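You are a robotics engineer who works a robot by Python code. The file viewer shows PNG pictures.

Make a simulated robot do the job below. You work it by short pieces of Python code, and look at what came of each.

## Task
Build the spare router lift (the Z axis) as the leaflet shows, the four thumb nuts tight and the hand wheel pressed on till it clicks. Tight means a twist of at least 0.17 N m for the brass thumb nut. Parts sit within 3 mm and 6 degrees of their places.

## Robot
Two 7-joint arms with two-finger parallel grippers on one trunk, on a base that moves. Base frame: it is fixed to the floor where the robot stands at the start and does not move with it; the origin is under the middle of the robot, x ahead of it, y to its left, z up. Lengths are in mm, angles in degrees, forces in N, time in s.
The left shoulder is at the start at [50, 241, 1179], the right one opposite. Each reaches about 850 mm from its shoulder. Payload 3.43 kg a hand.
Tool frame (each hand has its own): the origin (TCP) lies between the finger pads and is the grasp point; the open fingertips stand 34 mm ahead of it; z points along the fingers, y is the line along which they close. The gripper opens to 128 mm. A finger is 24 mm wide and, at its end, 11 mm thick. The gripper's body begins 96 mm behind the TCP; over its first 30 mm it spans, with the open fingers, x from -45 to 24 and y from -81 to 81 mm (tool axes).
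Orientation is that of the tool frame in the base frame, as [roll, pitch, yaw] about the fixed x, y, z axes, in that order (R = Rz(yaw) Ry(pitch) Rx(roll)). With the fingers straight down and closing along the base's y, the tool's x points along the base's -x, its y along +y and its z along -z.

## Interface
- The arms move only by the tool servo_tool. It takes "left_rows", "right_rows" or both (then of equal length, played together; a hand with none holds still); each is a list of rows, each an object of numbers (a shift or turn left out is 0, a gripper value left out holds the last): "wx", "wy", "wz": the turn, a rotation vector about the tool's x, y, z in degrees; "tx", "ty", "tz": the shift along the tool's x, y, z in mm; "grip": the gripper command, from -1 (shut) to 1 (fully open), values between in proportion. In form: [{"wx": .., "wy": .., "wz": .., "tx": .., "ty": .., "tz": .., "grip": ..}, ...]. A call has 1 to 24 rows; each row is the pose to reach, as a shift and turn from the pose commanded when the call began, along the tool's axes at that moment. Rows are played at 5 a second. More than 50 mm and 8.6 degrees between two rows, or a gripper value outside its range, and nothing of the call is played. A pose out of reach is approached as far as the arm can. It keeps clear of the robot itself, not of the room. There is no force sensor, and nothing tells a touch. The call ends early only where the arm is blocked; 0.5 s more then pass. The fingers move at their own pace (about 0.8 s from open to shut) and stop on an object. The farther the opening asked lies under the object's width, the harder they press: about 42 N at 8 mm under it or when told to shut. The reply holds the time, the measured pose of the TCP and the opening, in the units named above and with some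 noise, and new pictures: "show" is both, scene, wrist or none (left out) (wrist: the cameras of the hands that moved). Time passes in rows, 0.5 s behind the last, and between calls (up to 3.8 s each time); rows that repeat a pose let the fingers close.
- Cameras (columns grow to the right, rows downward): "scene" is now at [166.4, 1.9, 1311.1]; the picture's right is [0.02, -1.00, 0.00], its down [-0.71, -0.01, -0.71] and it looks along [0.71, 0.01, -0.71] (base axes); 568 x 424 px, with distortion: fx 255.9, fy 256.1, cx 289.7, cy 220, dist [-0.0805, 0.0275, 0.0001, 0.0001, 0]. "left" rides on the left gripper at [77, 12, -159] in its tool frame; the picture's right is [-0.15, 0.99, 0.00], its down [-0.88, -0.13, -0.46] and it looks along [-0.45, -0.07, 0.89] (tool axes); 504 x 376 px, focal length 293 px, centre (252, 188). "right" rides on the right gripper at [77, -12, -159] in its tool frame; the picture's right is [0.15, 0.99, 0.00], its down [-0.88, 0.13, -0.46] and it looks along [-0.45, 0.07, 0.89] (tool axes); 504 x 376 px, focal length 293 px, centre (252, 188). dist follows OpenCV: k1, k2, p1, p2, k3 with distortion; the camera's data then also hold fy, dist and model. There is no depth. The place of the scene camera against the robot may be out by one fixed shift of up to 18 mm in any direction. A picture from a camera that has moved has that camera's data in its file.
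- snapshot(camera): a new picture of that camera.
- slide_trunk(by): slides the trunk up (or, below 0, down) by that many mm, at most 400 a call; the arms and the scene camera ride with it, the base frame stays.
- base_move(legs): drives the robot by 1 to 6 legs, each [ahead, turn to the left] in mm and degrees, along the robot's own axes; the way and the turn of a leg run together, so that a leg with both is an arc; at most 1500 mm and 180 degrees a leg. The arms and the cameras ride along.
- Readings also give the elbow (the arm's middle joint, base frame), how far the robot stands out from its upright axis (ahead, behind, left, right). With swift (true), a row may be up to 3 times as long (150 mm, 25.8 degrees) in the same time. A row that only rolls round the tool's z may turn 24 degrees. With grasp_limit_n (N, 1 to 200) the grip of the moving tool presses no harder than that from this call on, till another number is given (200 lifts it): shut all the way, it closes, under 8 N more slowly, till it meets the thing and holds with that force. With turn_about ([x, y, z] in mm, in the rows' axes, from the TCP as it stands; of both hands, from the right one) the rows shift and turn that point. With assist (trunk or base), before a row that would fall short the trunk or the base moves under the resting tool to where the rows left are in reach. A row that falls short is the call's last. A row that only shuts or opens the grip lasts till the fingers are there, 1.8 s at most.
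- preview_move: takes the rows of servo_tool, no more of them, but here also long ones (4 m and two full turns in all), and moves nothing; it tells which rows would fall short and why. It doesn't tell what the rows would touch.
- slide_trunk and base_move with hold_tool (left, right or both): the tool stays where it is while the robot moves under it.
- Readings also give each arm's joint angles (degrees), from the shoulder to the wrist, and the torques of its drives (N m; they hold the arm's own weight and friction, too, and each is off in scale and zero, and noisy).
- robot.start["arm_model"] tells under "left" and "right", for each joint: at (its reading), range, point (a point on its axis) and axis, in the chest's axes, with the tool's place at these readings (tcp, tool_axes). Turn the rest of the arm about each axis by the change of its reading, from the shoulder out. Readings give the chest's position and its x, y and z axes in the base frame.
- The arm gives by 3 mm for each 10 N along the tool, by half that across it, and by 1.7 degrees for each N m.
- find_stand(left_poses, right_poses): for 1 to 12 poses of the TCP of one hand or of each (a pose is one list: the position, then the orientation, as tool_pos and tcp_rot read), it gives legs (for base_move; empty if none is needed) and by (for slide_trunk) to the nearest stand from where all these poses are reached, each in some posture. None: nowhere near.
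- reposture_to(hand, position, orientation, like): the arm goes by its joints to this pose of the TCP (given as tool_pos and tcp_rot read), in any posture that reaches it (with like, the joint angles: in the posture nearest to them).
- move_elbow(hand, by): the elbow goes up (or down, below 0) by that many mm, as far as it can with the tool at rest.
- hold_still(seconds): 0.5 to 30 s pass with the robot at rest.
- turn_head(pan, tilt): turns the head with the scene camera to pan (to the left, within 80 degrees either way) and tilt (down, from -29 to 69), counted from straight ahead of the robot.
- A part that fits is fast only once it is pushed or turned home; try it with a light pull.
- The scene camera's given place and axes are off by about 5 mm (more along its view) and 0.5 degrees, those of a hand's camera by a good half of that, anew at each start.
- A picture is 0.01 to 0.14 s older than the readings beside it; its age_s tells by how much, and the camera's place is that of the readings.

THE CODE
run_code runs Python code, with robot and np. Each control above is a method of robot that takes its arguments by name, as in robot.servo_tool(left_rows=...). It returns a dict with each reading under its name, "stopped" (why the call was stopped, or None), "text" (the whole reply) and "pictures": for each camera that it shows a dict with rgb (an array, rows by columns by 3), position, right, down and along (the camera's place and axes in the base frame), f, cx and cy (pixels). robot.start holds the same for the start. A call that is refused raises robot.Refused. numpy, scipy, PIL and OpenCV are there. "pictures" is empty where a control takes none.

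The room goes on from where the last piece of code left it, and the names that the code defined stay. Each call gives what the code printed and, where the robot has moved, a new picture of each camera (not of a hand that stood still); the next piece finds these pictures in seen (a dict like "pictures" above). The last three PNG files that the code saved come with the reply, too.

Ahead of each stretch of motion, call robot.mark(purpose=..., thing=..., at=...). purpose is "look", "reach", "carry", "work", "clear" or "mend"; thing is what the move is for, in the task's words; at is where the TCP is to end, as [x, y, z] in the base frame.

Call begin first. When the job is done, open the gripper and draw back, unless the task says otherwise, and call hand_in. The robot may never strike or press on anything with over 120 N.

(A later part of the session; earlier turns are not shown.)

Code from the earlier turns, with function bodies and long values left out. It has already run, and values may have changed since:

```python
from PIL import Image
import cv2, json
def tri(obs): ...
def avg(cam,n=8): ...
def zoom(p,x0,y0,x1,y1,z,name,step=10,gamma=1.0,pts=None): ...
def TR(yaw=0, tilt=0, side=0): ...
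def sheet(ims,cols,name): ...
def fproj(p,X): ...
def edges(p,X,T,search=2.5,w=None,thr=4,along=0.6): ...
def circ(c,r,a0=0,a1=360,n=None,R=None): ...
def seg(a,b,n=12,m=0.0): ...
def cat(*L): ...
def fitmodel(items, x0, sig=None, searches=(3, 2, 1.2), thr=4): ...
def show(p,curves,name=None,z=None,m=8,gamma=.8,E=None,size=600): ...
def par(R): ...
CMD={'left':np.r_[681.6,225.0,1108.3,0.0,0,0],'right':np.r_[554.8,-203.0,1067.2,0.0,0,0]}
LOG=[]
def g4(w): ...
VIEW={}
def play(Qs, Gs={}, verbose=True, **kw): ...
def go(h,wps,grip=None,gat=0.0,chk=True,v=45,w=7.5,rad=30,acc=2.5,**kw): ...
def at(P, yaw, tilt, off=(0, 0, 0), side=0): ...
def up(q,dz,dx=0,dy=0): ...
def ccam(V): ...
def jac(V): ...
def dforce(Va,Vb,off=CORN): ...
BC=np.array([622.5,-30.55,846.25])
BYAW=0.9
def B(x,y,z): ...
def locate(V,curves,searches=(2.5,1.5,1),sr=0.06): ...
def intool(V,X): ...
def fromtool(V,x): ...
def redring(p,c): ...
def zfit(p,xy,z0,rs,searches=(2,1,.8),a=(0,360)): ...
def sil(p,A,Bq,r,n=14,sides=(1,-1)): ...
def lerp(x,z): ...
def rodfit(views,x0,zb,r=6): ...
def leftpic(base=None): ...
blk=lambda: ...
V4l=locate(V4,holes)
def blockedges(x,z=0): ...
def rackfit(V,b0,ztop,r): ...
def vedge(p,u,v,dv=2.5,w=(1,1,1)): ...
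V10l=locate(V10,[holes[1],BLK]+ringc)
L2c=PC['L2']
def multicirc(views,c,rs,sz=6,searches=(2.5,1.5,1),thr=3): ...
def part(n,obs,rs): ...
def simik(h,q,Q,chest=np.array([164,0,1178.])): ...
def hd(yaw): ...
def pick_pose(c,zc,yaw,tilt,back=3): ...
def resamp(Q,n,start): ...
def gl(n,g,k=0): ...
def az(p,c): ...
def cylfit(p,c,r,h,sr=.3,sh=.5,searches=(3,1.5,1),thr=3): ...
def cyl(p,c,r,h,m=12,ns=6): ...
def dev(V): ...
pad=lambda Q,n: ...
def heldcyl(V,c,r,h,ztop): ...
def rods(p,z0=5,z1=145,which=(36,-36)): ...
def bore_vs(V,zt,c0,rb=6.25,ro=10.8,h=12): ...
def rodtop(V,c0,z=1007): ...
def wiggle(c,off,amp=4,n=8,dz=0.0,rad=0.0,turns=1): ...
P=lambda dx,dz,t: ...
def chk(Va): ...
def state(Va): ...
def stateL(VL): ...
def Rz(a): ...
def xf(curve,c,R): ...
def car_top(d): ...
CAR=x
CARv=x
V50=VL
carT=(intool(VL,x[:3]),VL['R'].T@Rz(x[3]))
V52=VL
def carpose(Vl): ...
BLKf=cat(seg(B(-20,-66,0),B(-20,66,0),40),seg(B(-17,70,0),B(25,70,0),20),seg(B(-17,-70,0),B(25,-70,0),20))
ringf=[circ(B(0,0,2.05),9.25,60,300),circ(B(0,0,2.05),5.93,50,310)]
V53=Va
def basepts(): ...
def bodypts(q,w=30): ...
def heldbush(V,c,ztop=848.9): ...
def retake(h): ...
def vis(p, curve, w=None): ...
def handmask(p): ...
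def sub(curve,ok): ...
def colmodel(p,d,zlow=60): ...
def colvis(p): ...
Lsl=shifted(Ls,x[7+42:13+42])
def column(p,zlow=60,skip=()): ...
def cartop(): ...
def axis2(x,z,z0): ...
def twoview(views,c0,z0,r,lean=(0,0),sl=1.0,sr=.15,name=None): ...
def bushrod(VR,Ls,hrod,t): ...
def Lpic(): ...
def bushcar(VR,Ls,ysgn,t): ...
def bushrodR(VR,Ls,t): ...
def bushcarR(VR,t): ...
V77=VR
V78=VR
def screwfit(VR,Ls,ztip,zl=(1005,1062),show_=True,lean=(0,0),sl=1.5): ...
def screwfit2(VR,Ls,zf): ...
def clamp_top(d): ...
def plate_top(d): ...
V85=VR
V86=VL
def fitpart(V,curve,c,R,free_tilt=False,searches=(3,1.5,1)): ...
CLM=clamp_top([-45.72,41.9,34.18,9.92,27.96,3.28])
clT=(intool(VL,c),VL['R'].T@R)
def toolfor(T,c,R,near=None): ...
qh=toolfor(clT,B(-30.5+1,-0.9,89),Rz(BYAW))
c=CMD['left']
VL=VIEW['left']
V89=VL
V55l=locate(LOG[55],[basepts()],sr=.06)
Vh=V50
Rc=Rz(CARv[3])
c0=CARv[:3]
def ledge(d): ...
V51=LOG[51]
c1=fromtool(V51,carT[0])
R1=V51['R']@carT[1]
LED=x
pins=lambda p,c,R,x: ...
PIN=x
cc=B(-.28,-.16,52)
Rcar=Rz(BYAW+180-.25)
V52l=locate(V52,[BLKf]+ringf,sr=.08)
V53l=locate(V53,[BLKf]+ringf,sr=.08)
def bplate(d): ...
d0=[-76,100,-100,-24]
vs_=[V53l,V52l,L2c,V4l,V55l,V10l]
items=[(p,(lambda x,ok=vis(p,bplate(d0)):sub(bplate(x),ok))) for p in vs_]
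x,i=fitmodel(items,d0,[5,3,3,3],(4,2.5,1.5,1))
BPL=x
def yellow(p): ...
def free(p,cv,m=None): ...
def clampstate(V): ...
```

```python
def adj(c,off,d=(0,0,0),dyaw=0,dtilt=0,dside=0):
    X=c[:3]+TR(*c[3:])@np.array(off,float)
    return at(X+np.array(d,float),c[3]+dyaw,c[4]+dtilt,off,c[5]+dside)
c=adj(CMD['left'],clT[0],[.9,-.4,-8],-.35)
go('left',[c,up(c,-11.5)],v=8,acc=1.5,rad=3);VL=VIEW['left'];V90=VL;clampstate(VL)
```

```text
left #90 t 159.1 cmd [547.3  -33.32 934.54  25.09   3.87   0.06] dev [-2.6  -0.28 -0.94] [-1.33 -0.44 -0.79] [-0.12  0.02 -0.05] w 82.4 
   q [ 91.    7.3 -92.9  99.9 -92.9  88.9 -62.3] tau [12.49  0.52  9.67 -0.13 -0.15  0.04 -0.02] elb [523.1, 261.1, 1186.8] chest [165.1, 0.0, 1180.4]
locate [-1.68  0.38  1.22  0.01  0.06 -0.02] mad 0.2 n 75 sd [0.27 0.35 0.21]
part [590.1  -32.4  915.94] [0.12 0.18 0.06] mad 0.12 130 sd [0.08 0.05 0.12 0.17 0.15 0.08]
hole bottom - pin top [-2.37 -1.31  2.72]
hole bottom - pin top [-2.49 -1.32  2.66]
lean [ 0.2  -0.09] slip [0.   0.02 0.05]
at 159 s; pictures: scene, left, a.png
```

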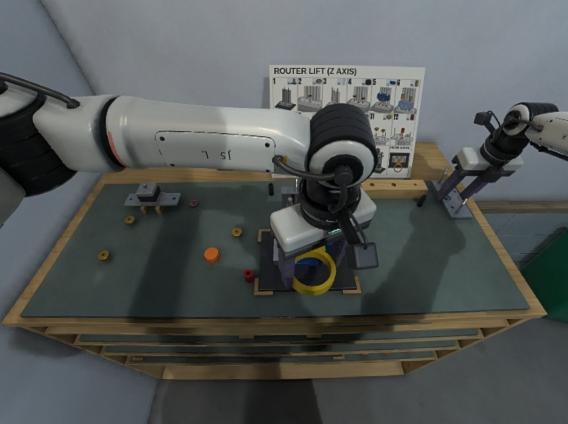

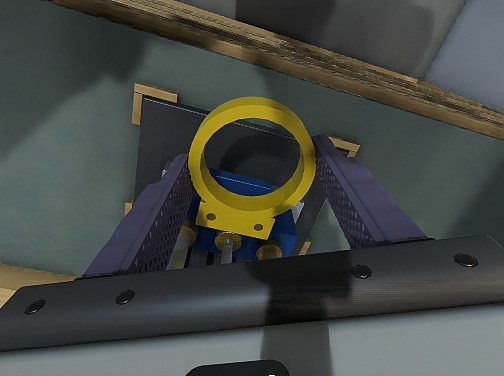

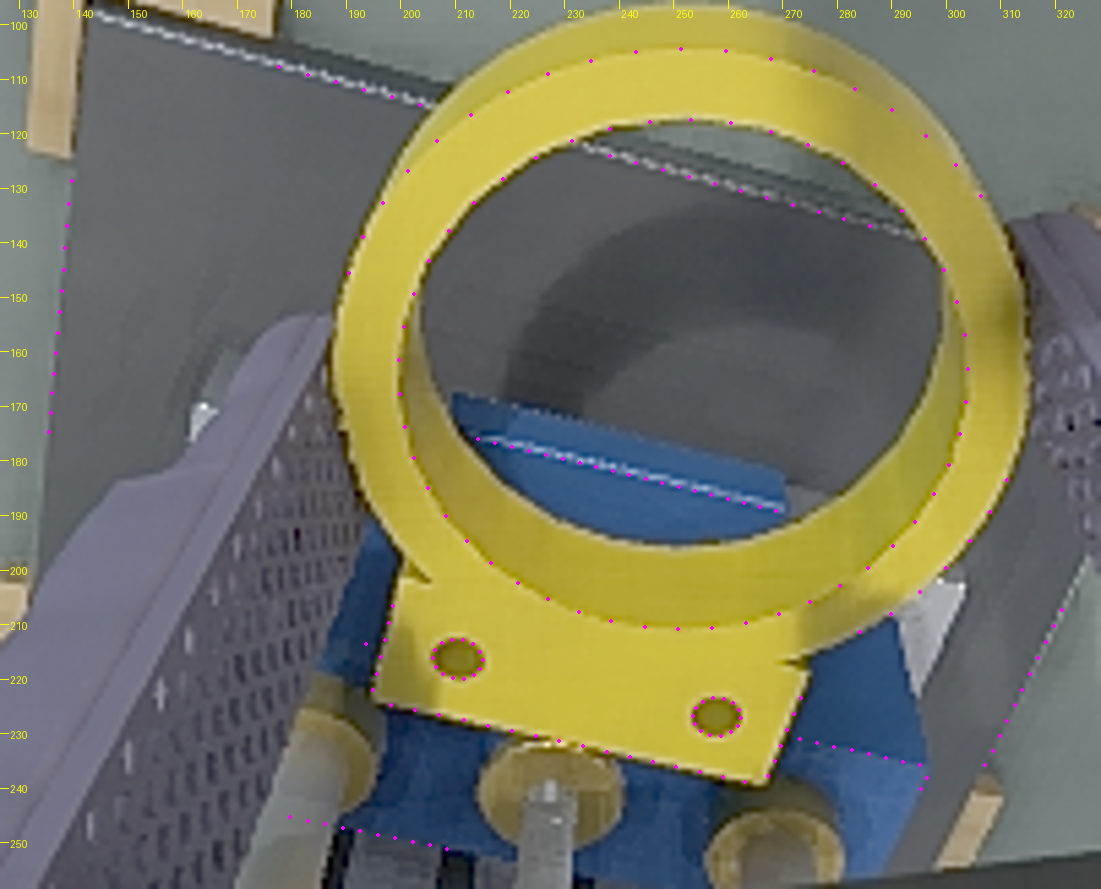

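```python
def clampmask(V):
    m=np.zeros((376,504),np.uint8);c=fromtool(V,clT[0]);R=V['R']@clT[1]
    for z in np.linspace(-20,0,9):
        o=fproj(V,xf(circ([-45.7,0,z],42,n=60),c,R)[0]);i_=fproj(V,xf(circ([-45.7,0,z],34,n=60),c,R)[0])
        t=np.zeros_like(m);cv2.fillPoly(t,[o.round().astype(np.int32)],1);cv2.fillPoly(t,[i_.round().astype(np.int32)],0);m|=t
        l=fproj(V,np.array([[10,28,z],[10,-28,z],[-13,-28,z],[-13,28,z]])@R.T+c);cv2.fillPoly(m,[l.round().astype(np.int32)],1)
    return cv2.dilate(m,np.ones((3,3),np.uint8))>0
def free2(p,cv,m):
    uv=fproj(p,cv[0]);iu=np.clip(uv.round().astype(int),0,[503,375])
    ok=~m[iu[:,1],iu[:,0]]&(uv[:,1]<276-(uv[:,0]-100)*.115-4)&(uv[:,0]>186+(153-uv[:,1])*0+ (-(uv[:,1]-200)*.45 if True else 0)+8)&(uv[:,0]<303)
    return sub(cv,ok)
def clampstate2(V):
    m=clampmask(V)
    cv=cat(xf(ledge(LED),cc,Rcar),xf(cat(seg([18,-54,0],[18,54,0],60),seg([-18,-54,0],[-18,54,0],60),seg([-16,-55.9,0],[16,-55.9,0],24),seg([18,-55.9,-3],[18,-55.9,-30],14),seg([18,55.9,-3],[18,55.9,-30],14)),cc,Rcar),
           *[sil(V,cc+Rcar@[PIN[0],s*18,-25],cc+Rcar@[PIN[0],s*18,-10],3,12) for s in(1,-1)],
           *[circ(cc+Rcar@[0,s*36,7.8],10.4,120,330) for s in(1,-1)])
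    cv=free2(V,cv,m);bp=free(V,bplate(BPL),m)
    Vl=locate(V,[cv,bp],sr=.07)
    c,R,cv2_=fitpart(Vl,CLM,fromtool(Vl,clT[0]),Vl['R']@clT[1],False,(2,1,.8))
    for s in(1,-1): print('hole bottom - pin top',c+R@[0,18*s,-20]-(cc+Rcar@[PIN[0],-18*s,-5]))
    return show(Vl,[cv,bp],size=800,gamma=.55)
sheet([clampstate2(V89),clampstate2(V90)],2,'a.png')
```

```text
locate [-0.95  1.3   0.11 -0.09 -0.1   0.06] mad 0.18 n 199 sd [0.28 0.24 0.2 ]
part [591.35 -30.58 934.86] [0.   0.   0.02] mad 0.13 130 sd [0.06 0.05 0.1  0.01 0.01 0.07]
hole bottom - pin top [-1.2   0.42 21.56]
hole bottom - pin top [-0.96  0.43 21.65]
locate [-1.71  0.58  1.2  -0.01  0.05 -0.05] mad 0.18 n 156 sd [0.25 0.26 0.17]
part [590.15 -32.32 915.92] [0.   0.   0.02] mad 0.13 130 sd [0.06 0.05 0.1  0.01 0.01 0.07]
hole bottom - pin top [-2.24 -1.29  2.65]
hole bottom - pin top [-2.4  -1.29  2.68]
at 159 s; pictures: a.png
```

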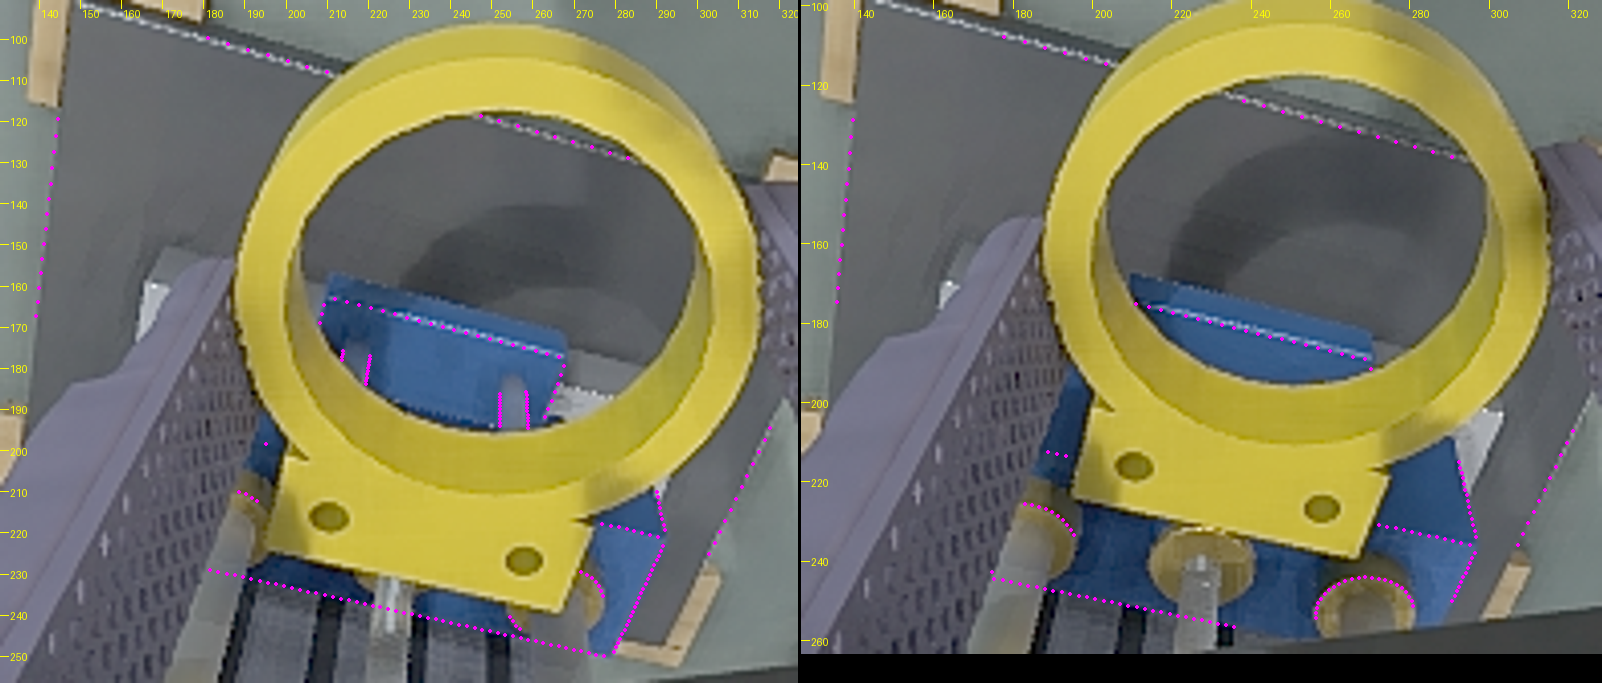

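```python
c=up(CMD['left'],-1.1,2.0,1.1)
play({'left':np.array([up(c,.6),c])});VL=VIEW['left'];V91=VL;clampstate2(VL);
```

```text
left #91 t 159.6 cmd [549.3  -32.22 933.44  25.09   3.87   0.06] dev [-0.7  -1.38  1.86] [-0.42 -0.29  1.05] [-0.17 -0.17 -0.09] w 82.4 
   q [ 91.    7.7 -92.9  99.6 -92.8  88.8 -62.9] tau [12.33  0.93  9.6  -0.21 -0.31  0.18 -0.01] elb [526.0, 260.3, 1186.9] chest [165.0, 0.0, 1180.4]
locate [-2.22  1.61 -1.   -0.02 -0.11  0.08] mad 0.18 n 165 sd [0.26 0.26 0.19]
part [593.44 -30.48 915.16] [0.   0.   0.02] mad 0.13 130 sd [0.06 0.05 0.1  0.01 0.01 0.07]
hole bottom - pin top [1.02 0.51 1.85]
hole bottom - pin top [0.91 0.51 1.96]
at 160 s; pictures: scene
```

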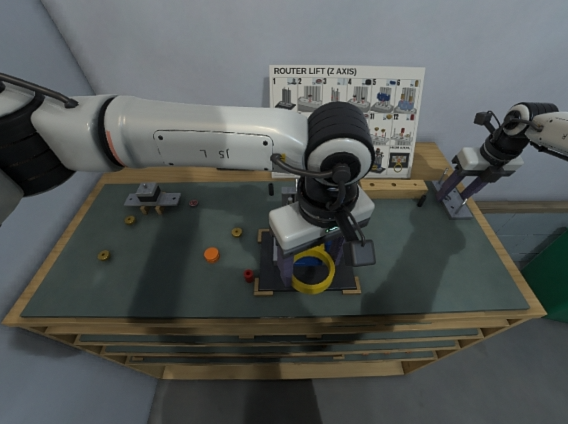

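```python
Vn=retake('left');clampstate2(Vn)
print([np.abs(q['rgb'].astype(float)-Vn['rgb'])[150:250,200:300].mean().round(2) for q in [V91,V90]])
```

```text
locate [-2.18  1.6  -0.99 -0.02 -0.1   0.08] mad 0.21 n 164 sd [0.26 0.26 0.19]
part [593.46 -30.49 915.15] [0.   0.   0.02] mad 0.14 129 sd [0.06 0.05 0.1  0.01 0.01 0.07]
hole bottom - pin top [1.04 0.51 1.84]
hole bottom - pin top [0.93 0.5  1.95]
[np.float64(0.47), np.float64(4.73)]
at 160 s; pictures: none, as the robot has not moved
```

```python
c=up(CMD['left'],0,-.6,-.3)
play({'left':np.array([up(c,-.5),up(c,-1.6),up(c,-3.4),up(c,-6)])});VL=VIEW['left'];F=dforce(V91,VL,clT[0]);print(F);clampstate2(VL).save('a.png')
```

```text
left #92 t 160.7 cmd [548.7  -32.52 927.44  25.09   3.87   0.06] dev [-2.6  -0.08  3.86] [-1.84 -0.28  4.1 ] [-0.02  0.45 -0.46] w 82.4 
   q [ 90.9   7.6 -93.2 100.4 -93.6  88.5 -62. ] tau [10.    1.15  6.8  -0.88 -0.54 -0.41 -0.14] elb [525.7, 265.2, 1183.4] chest [163.1, -0.1, 1179.9]
(array([-3.28,  2.01,  9.95]), array([5.]))
locate [-0.16  1.01  1.92  0.13  0.2  -0.18] mad 0.32 n 155 sd [0.26 0.25 0.18]
part [592.39 -30.77 915.13] [ 0.   -0.    0.16] mad 0.13 129 sd [0.06 0.05 0.1  0.01 0.01 0.07]
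hole bottom - pin top [0.12 0.25 1.85]
hole bottom - pin top [0.01 0.25 1.91]
at 161 s; pictures: scene, a.png
```

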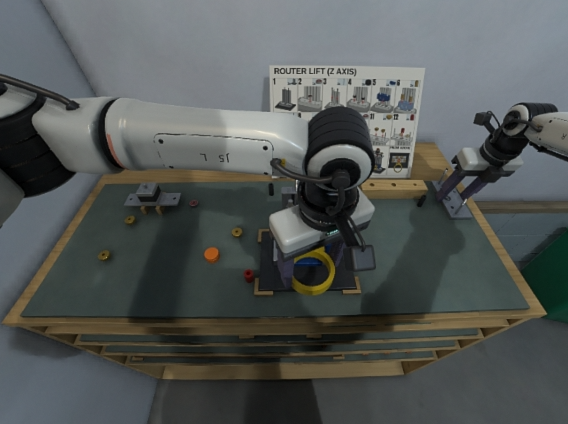

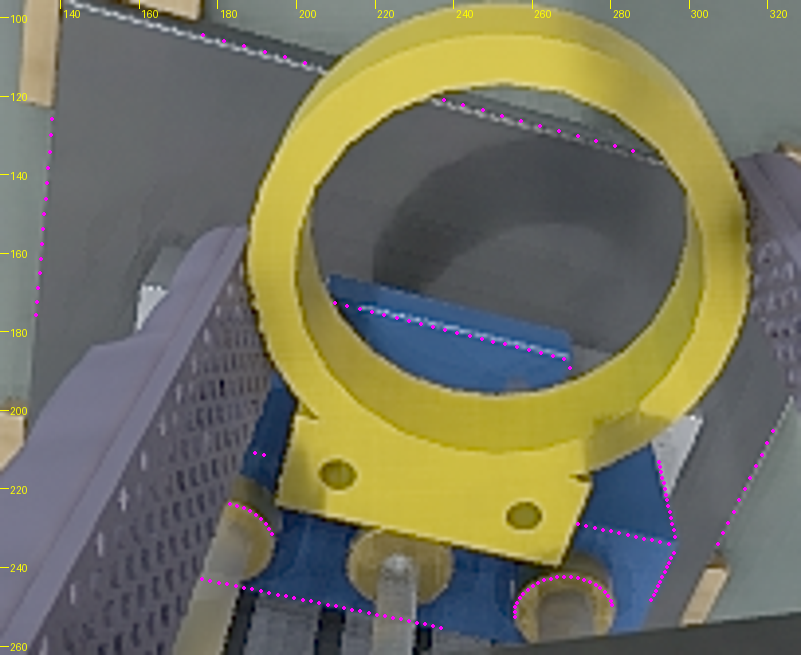

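```python
import inspect
V=VIEW['left']
Image.fromarray(V['rgb'].astype('uint8')).resize((1260,940),Image.LANCZOS).save('a.png')
s=avg('scene',4)
Image.fromarray(s['rgb'].astype('uint8')).resize((1420,1060),Image.LANCZOS).save('b.png')
print(PIN,LED,cc,Rcar)
```

```text
[29.76 18.05  3.03] [ 40.3   27.49 -27.5 ] [622.22 -30.71 898.25] [[-1.    0.01  0.  ]
 [-0.01 -1.    0.  ]
 [ 0.    0.    1.  ]]
at 161 s; pictures: a.png, b.png
```

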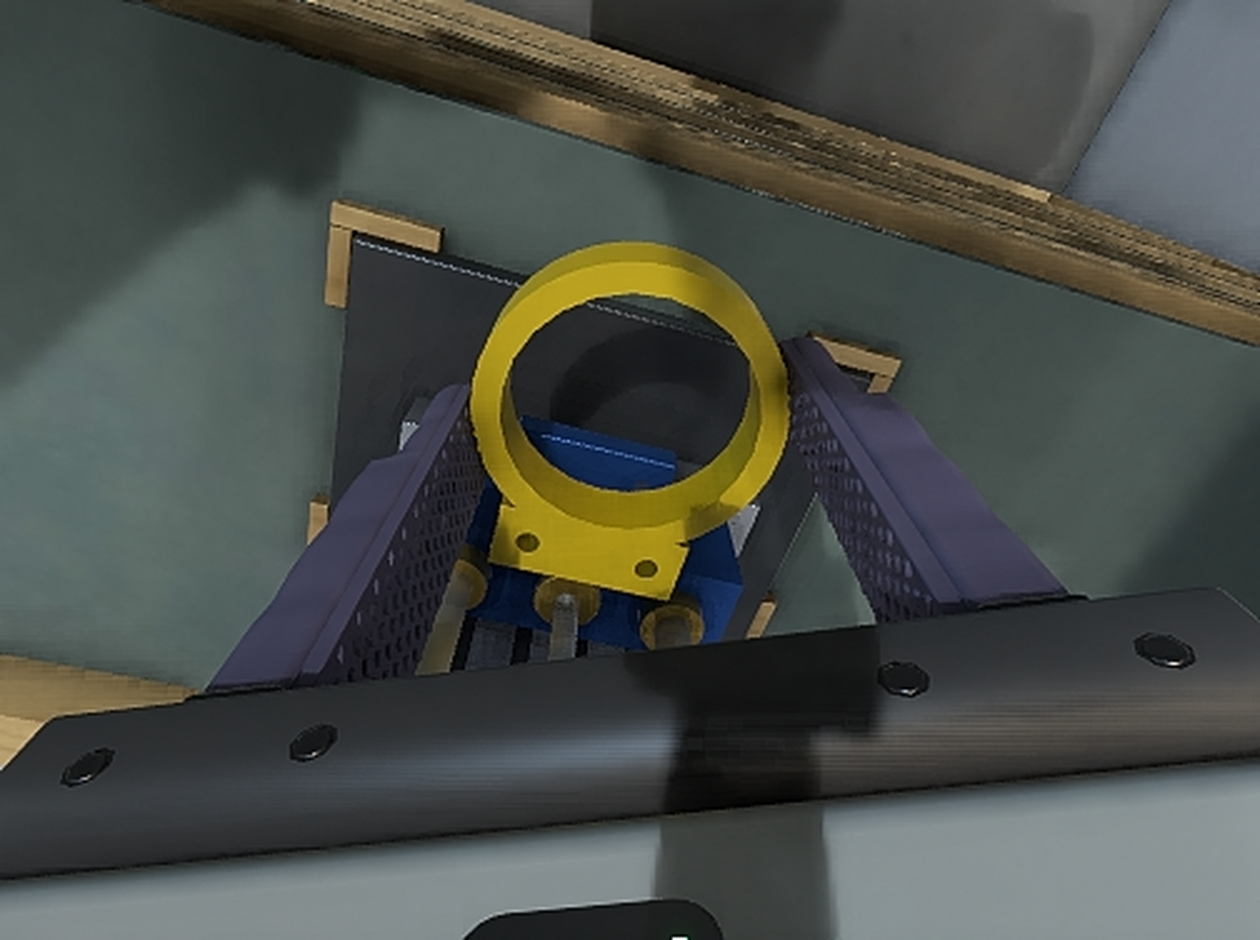

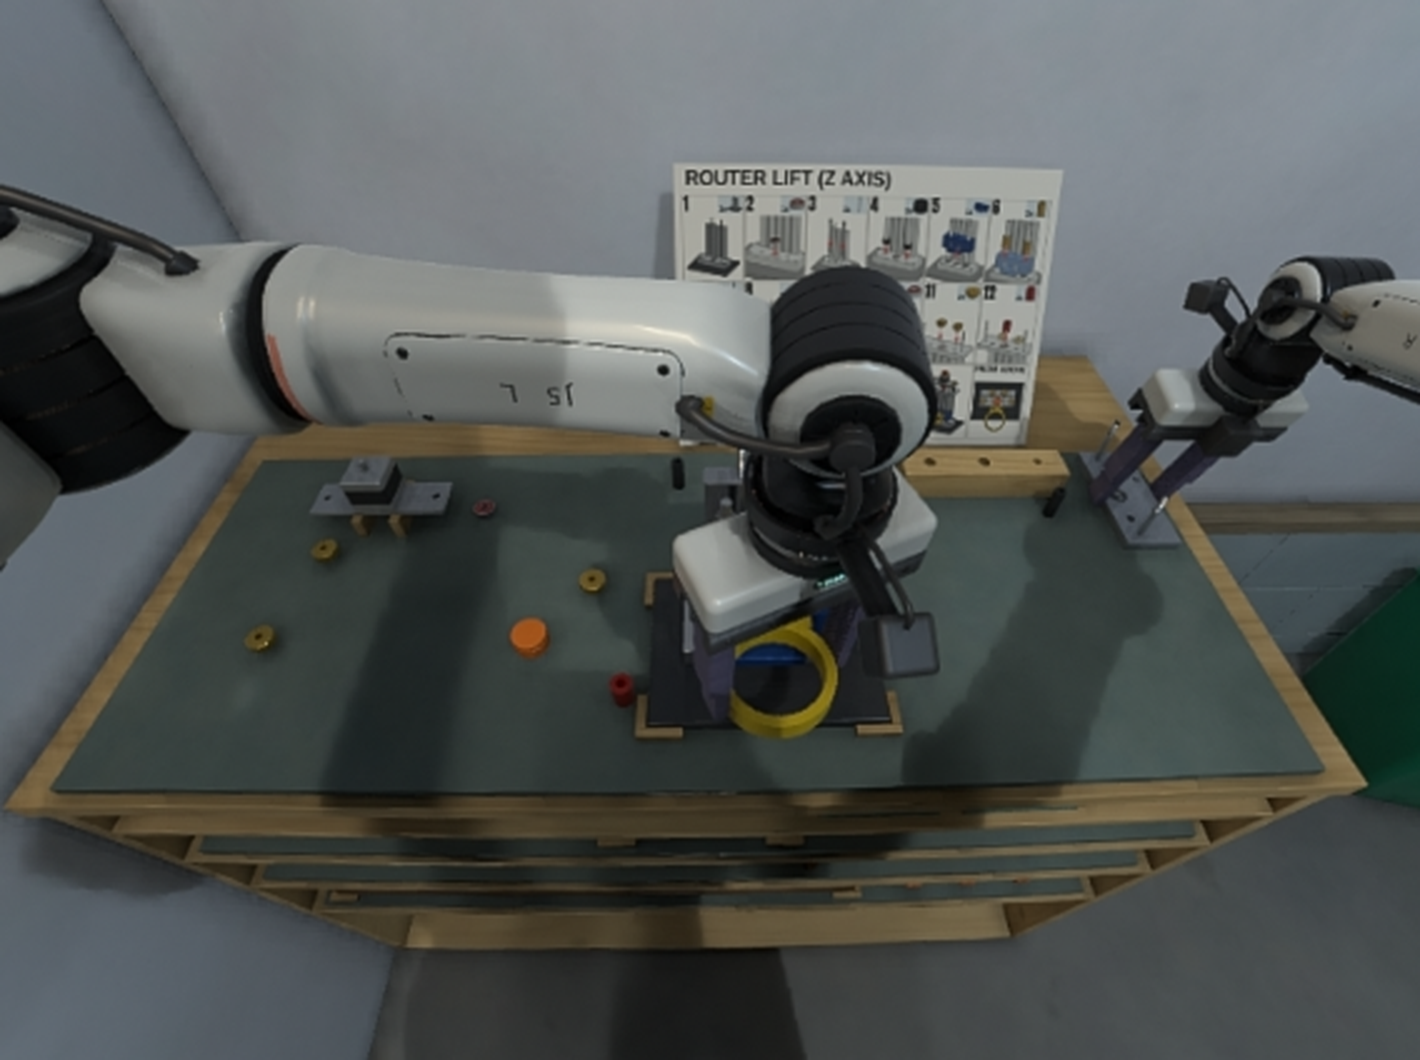

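```python
ims=[zoom(LOG[k],160,130,330,280,5,None,10,.55) for k in (len(LOG)-3,len(LOG)-2,len(LOG)-1)]
print(len(LOG),[LOG[k]['cmd'] for k in (-3,-2,-1)])
sheet(ims[1:],2,'a.png')
im=clampstate2(LOG[-2]); im.save('b.png')
im=clampstate2(LOG[-1]); im.save('c.png')
print(CLM[0].shape)
```

```text
93 [array([547.3 , -33.32, 934.54,  25.09,   3.87,   0.06]), array([549.3 , -32.22, 933.44,  25.09,   3.87,   0.06]), array([548.7 , -32.52, 927.44,  25.09,   3.87,   0.06])]
locate [-2.22  1.61 -1.   -0.02 -0.11  0.08] mad 0.18 n 165 sd [0.26 0.26 0.19]
part [593.44 -30.48 915.16] [0.   0.   0.02] mad 0.13 130 sd [0.06 0.05 0.1  0.01 0.01 0.07]
hole bottom - pin top [1.02 0.51 1.85]
hole bottom - pin top [0.91 0.51 1.96]
locate [-0.16  1.01  1.92  0.13  0.2  -0.18] mad 0.32 n 155 sd [0.26 0.25 0.18]
part [592.39 -30.77 915.13] [ 0.   -0.    0.16] mad 0.13 129 sd [0.06 0.05 0.1  0.01 0.01 0.07]
hole bottom - pin top [0.12 0.25 1.85]
hole bottom - pin top [0.01 0.25 1.91]
(144, 3)
at 161 s; pictures: a.png, b.png, c.png
```

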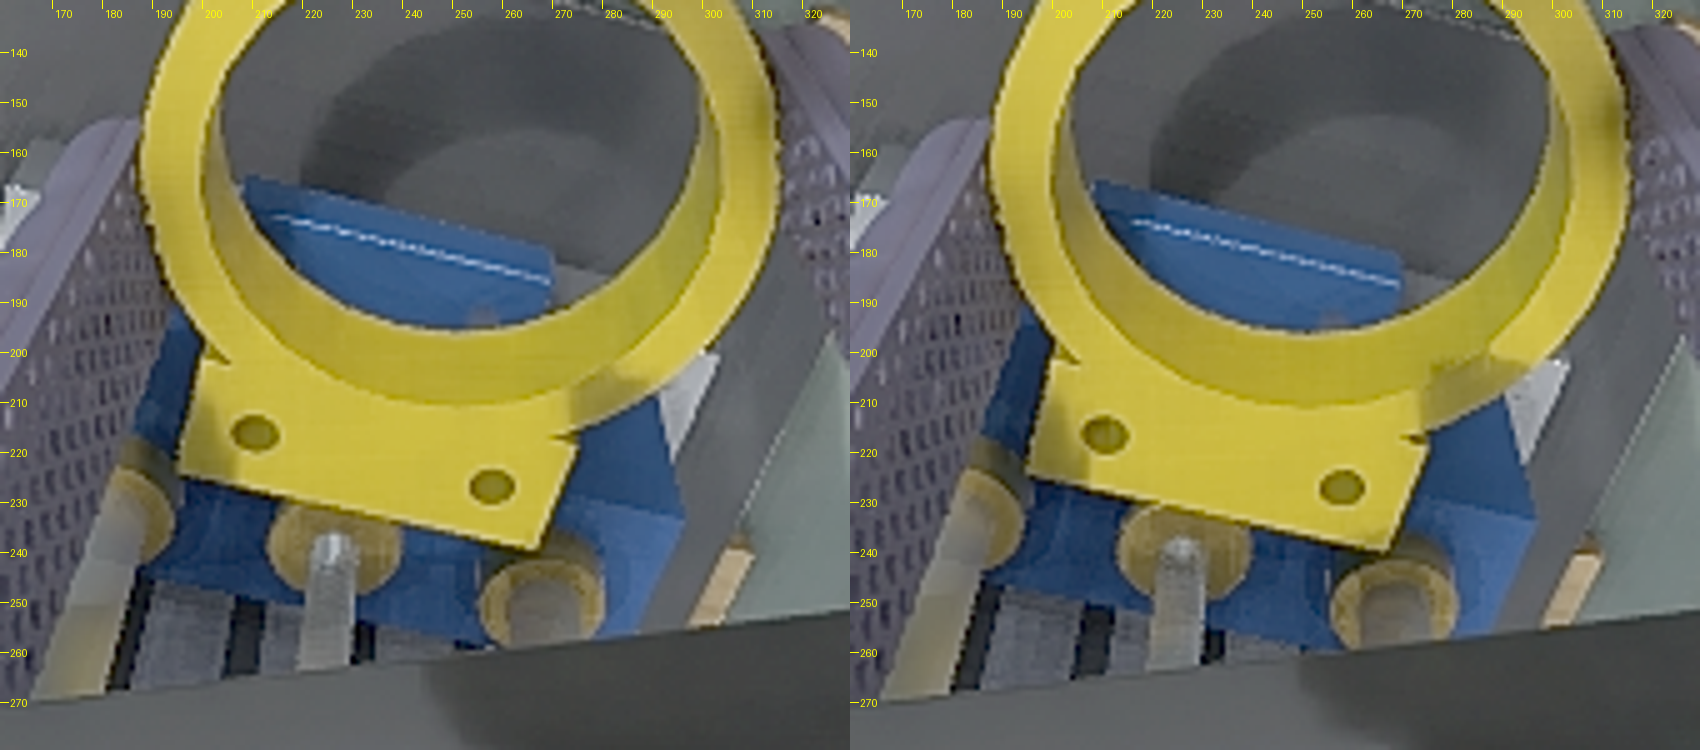

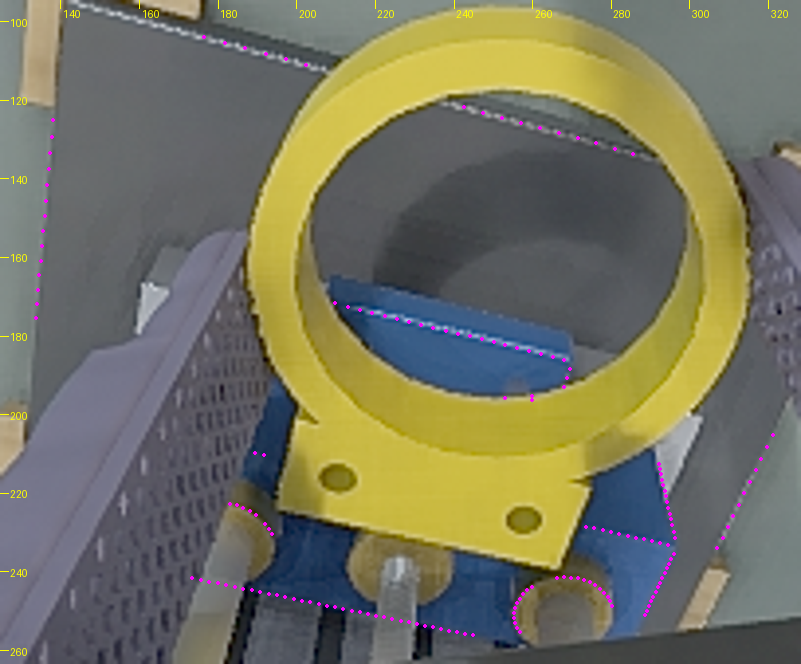

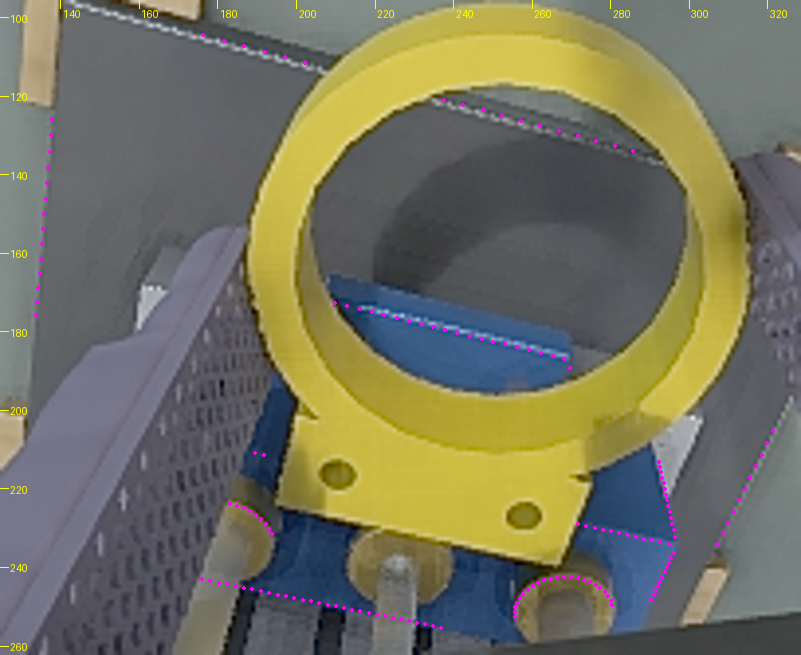

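```python
for k in range(70,93):
    V=LOG[k];print(k,np.round(V['cmd'],1),V['w'])
def pinmodel(V,top=-5):
    return cat(*[circ(cc+Rcar@[PIN[0],s*18,top],3,24) for s in(1,-1)],*[sil(V,cc+Rcar@[PIN[0],s*18,-27.5],cc+Rcar@[PIN[0],s*18,top],3,8) for s in(1,-1)])
ims=[]
for V in (V77,V78,V85,V86):
    try: ims.append(show(V,[pinmodel(V)],size=700,m=14,gamma=.6))
    except Exception as e: print(e)
sheet(ims,2,'a.png')
```

```text
70 [ 613.5  -67.3 1058.7    0.    30.     0. ] 19.9
71 [ 614.   -66.7 1053.9    0.    30.     0. ] 19.9
72 [614.2 -67.5 962.4   0.   30.    0. ] 19.9
73 [614.2 -68.2 955.9   0.   30.    0. ] 19.9
74 [613.3 -68.1 955.9   0.   30.    0. ] 19.9
75 [613.3 -68.1 933.8   0.   30.    0. ] 19.9
76 [613.3 -68.1 933.8   0.   30.    0. ] 29.5
77 [ 819.7 -338.3 1025.8    0.    20.     0. ] 29.5
78 [ 831.5 -337.  1003.8    0.    20.     0. ] 6.5
79 [ 617.2  -31.4 1102.     0.    20.     0. ] 6.5
80 [ 616.9  -31.4 1040.     0.    20.     0. ] 6.5
81 [ 616.8  -31.6 1032.     0.    20.     0. ] 6.5
82 [ 616.8  -31.6 1025.     0.    20.     0. ] 6.5
83 [ 616.8  -31.6 1017.5    0.    20.     0. ] 6.5
84 [ 616.8  -31.6 1017.5    0.    20.     0. ] 16.6
85 [ 810.7 -442.8  896.3 -179.   -12.     0. ] 77.6
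86 [658.4 317.7 886.9 -18.    4.    0. ] 100.0
87 [ 806.9 -441.3  850.8 -179.3  -12.     0. ] 58.8
88 [661.2 319.  850.4 -18.    4.    0. ] 82.4
89 [546.4 -33.2 954.   25.4   3.9   0.1] 82.4
90 [547.3 -33.3 934.5  25.1   3.9   0.1] 82.4
91 [549.3 -32.2 933.4  25.1   3.9   0.1] 82.4
92 [548.7 -32.5 927.4  25.1   3.9   0.1] 82.4
height and width must be > 0
height and width must be > 0
height and width must be > 0
height and width must be > 0
Traceback (most recent call last):
  File "code125", line 9, in <module>
    sheet(ims,2,'a.png')
    ~~~~~^^^^^^^^^^^^^^^
  File "code10", line 22, in sheet
    w=max(i.width for i in ims);hh=max(i.height for i in ims);rows=(len(ims)+cols-1)//cols
ValueError: max() iterable argument is empty
at 161 s; pictures: none, as the robot has not moved
```

```python
ims=[];ks=[]
for k in range(40,93):
    V=LOG[k];uv=fproj(V,np.array([cc+Rcar@[PIN[0],s*18,-5] for s in(1,-1)]))
    d=(cc-V['position'])@V['along'] if 'position' in V else 0
    if d>0 and (uv[:,0]>5).all() and (uv[:,0]<499).all() and (uv[:,1]>5).all() and (uv[:,1]<270).all(): ks.append(k);print(k,np.round(V['cmd']),uv.round().ravel(),round(d))
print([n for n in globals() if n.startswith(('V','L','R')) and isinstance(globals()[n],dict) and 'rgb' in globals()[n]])
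```

```text
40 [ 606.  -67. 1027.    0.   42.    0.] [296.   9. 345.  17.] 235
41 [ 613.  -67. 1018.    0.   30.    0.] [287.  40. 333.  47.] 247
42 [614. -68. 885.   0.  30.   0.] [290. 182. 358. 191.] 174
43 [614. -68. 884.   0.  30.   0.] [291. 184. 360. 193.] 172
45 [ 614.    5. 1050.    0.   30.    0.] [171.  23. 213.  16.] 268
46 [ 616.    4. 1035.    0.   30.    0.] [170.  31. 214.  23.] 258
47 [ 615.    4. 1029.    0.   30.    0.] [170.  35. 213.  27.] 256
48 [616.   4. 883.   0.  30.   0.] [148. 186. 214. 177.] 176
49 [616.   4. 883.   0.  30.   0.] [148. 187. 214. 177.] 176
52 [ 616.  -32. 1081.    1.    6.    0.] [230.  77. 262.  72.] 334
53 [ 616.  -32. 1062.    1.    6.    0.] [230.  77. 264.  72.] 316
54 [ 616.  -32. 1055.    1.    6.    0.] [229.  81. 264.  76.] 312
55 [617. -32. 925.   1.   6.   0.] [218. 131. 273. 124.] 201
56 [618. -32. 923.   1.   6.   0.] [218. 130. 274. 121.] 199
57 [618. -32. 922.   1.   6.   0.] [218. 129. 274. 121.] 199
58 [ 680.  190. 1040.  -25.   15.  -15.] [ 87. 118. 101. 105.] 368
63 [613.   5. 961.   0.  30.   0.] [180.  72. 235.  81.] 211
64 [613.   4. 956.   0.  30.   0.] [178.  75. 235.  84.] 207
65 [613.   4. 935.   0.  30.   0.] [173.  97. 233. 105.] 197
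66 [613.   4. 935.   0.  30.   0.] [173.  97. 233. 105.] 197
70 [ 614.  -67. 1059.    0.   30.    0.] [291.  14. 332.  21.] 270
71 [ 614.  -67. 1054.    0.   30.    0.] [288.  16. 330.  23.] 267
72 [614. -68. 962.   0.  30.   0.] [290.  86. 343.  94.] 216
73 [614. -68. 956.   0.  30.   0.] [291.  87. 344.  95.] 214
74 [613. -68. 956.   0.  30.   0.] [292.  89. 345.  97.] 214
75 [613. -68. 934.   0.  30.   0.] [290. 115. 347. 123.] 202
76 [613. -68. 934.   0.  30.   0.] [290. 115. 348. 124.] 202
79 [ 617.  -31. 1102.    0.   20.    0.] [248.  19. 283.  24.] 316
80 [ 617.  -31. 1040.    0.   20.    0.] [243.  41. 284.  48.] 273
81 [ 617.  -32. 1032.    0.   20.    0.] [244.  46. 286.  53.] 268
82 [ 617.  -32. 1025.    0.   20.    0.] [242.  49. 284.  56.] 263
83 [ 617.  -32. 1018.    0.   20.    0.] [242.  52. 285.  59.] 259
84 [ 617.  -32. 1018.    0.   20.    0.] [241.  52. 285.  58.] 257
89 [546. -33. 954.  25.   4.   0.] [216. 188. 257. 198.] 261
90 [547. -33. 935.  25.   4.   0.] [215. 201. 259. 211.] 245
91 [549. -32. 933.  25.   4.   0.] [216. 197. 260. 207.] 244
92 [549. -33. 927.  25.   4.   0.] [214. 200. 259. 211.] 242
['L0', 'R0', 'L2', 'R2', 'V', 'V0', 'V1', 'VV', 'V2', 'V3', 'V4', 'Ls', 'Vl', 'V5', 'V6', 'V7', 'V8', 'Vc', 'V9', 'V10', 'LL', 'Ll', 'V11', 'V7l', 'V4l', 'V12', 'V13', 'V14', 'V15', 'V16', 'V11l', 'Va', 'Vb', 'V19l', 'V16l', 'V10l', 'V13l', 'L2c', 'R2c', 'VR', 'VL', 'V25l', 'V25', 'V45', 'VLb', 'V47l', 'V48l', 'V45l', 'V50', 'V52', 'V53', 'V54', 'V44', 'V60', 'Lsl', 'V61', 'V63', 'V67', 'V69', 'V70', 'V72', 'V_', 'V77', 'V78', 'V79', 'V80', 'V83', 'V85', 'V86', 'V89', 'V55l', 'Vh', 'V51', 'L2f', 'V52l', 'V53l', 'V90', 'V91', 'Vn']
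at 161 s; pictures: none, as the robot has not moved
```

```python
def carcurves(V):
    return cat(xf(ledge(LED),cc,Rcar),xf(cat(seg([18,-54,0],[18,54,0],40),seg([-16,-55.9,0],[16,-55.9,0],16),seg([-16,55.9,0],[16,55.9,0],16)),cc,Rcar))
ims=[];LV={}
for k in (57,66,76,58):
    V=LOG[k];cv=sub(carcurves(V),vis(V,carcurves(V)))
    Vl=locate(V,[cv],sr=.07);LV[k]=Vl
    ims.append(show(Vl,[cat(*[circ(cc+Rcar@[PIN[0],s*18,-5],3,12) for s in(1,-1)],*[circ(cc+Rcar@[PIN[0],s*18,-27.5],3,8) for s in(1,-1)],xf(ledge(LED),cc,Rcar))],size=800,m=10,gamma=.6))
sheet(ims,2,'a.png')
```

```text
locate [-1.81  0.03 -1.35 -0.01 -0.12 -0.01] mad 0.22 n 107 sd [0.21 0.26 0.16]
locate [-0.35  0.24 -0.22 -0.    0.    0.02] mad 0.16 n 87 sd [0.2  0.25 0.2 ]
locate [ 0.2   0.59 -0.65  0.02  0.03 -0.07] mad 0.15 n 76 sd [0.21 0.25 0.23]
locate [-0.83 -0.83 -1.55 -0.1  -0.03 -0.09] mad 0.22 n 100 sd [0.44 0.59 0.8 ]
at 161 s; pictures: a.png
```

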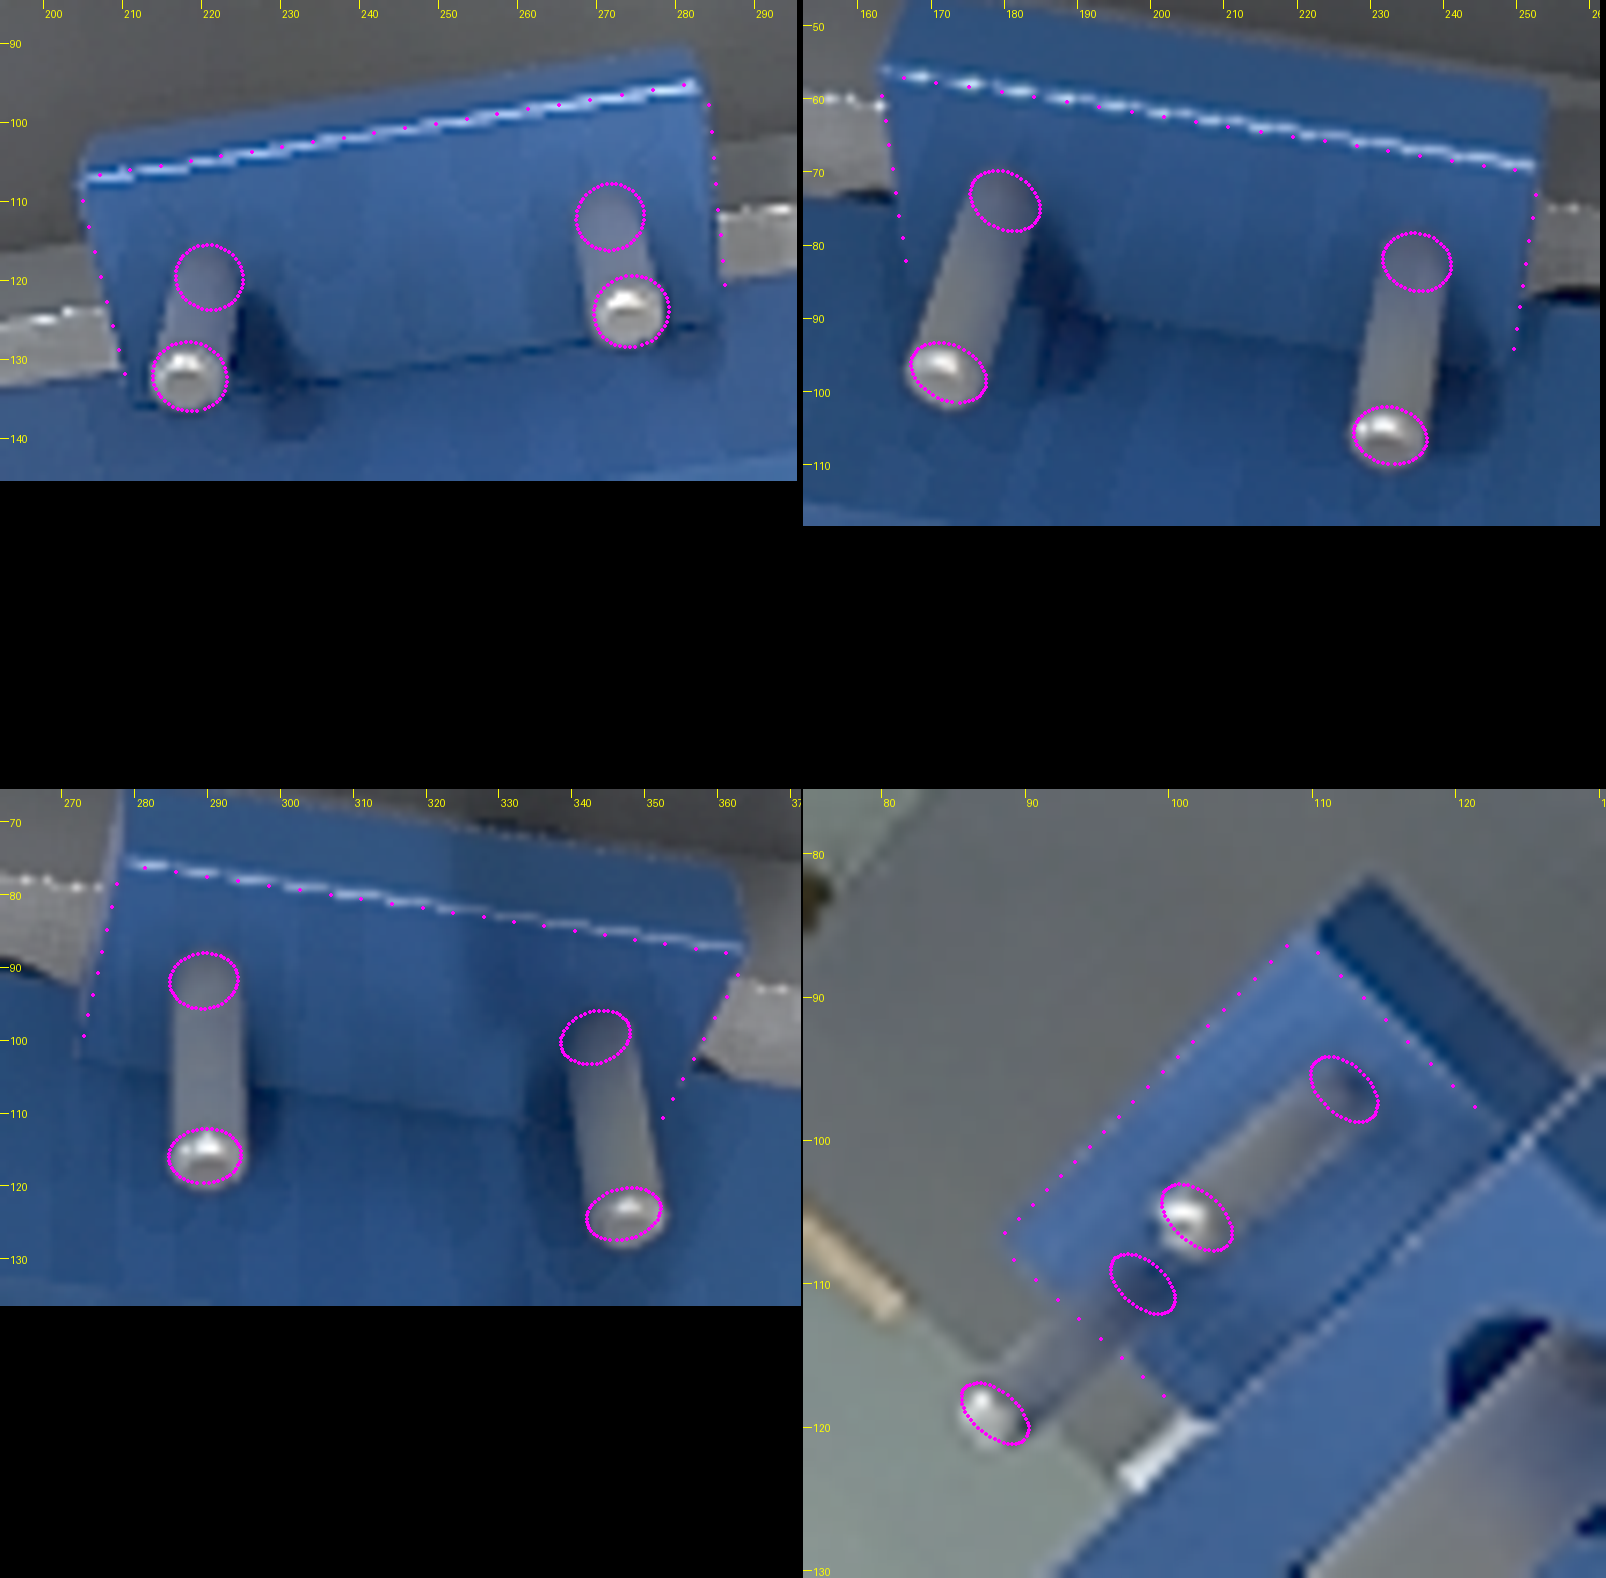

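```python
def carlocal(V,m):
    cvl=cat(ledge(LED),seg([18,-54,0],[18,54,0],60),seg([-18,-54,0],[-18,54,0],60),seg([-16,-55.9,0],[16,-55.9,0],24),seg([18,-55.9,-3],[18,-55.9,-30],14),seg([18,55.9,-3],[18,55.9,-30],14),seg([-16,55.9,0],[16,55.9,0],24),
            seg([LED[0],-26,-35.5],[LED[0],26,-35.5],20)) 
    return cvl
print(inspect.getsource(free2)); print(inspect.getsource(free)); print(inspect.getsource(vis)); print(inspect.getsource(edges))
for k in (89,90,91,92):
    V=LOG[k];print(k,V['P'],par(V['R']),V['Pr'],V['Pc'])
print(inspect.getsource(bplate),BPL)
im=zoom(LOG[89],160,100,330,280,6,'a.png',10,.55)
```

```text
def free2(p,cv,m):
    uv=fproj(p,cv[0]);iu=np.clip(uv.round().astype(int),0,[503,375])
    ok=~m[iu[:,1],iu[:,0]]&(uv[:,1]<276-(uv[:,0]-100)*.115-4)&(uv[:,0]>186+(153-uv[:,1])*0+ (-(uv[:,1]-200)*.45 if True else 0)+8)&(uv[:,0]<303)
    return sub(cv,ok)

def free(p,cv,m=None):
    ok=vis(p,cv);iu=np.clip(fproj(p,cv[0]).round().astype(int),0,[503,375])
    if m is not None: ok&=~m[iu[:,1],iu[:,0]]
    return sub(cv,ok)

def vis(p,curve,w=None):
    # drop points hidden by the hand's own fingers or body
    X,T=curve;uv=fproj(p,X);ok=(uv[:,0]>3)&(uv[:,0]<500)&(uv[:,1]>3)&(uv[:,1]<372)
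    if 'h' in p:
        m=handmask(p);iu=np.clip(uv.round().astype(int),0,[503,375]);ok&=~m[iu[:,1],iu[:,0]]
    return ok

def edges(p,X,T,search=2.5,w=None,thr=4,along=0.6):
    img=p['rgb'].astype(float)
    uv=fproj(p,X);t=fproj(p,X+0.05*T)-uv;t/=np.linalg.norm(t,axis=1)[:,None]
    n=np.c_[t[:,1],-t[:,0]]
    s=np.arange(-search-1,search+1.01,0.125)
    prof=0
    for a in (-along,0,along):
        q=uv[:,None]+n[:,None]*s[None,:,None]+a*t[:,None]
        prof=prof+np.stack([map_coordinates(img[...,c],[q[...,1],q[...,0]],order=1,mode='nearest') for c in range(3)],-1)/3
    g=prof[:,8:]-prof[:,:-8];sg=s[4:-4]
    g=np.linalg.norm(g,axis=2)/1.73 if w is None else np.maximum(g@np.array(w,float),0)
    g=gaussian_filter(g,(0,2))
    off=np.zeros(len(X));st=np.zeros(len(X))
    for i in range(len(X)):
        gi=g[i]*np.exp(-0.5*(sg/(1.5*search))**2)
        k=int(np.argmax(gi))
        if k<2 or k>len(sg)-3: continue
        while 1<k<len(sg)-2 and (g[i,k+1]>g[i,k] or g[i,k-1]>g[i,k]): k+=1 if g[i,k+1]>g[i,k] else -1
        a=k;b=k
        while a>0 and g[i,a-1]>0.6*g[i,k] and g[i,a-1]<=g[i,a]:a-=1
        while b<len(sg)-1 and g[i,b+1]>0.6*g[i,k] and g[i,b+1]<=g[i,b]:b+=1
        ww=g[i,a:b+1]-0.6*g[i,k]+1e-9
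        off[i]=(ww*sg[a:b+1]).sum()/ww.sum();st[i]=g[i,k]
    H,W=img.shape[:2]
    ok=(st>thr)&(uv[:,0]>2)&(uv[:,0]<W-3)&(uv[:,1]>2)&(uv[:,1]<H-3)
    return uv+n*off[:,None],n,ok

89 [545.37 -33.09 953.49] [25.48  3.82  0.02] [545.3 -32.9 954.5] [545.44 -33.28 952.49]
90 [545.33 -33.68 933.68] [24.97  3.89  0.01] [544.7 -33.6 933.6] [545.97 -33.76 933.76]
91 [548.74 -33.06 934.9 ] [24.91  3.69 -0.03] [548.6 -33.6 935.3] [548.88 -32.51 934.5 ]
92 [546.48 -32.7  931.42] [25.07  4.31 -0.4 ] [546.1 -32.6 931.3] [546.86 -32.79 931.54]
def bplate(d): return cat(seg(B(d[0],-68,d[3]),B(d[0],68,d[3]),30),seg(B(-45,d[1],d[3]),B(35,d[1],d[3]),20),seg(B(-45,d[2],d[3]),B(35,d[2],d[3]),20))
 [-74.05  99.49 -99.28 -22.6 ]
at 161 s; pictures: a.png
```

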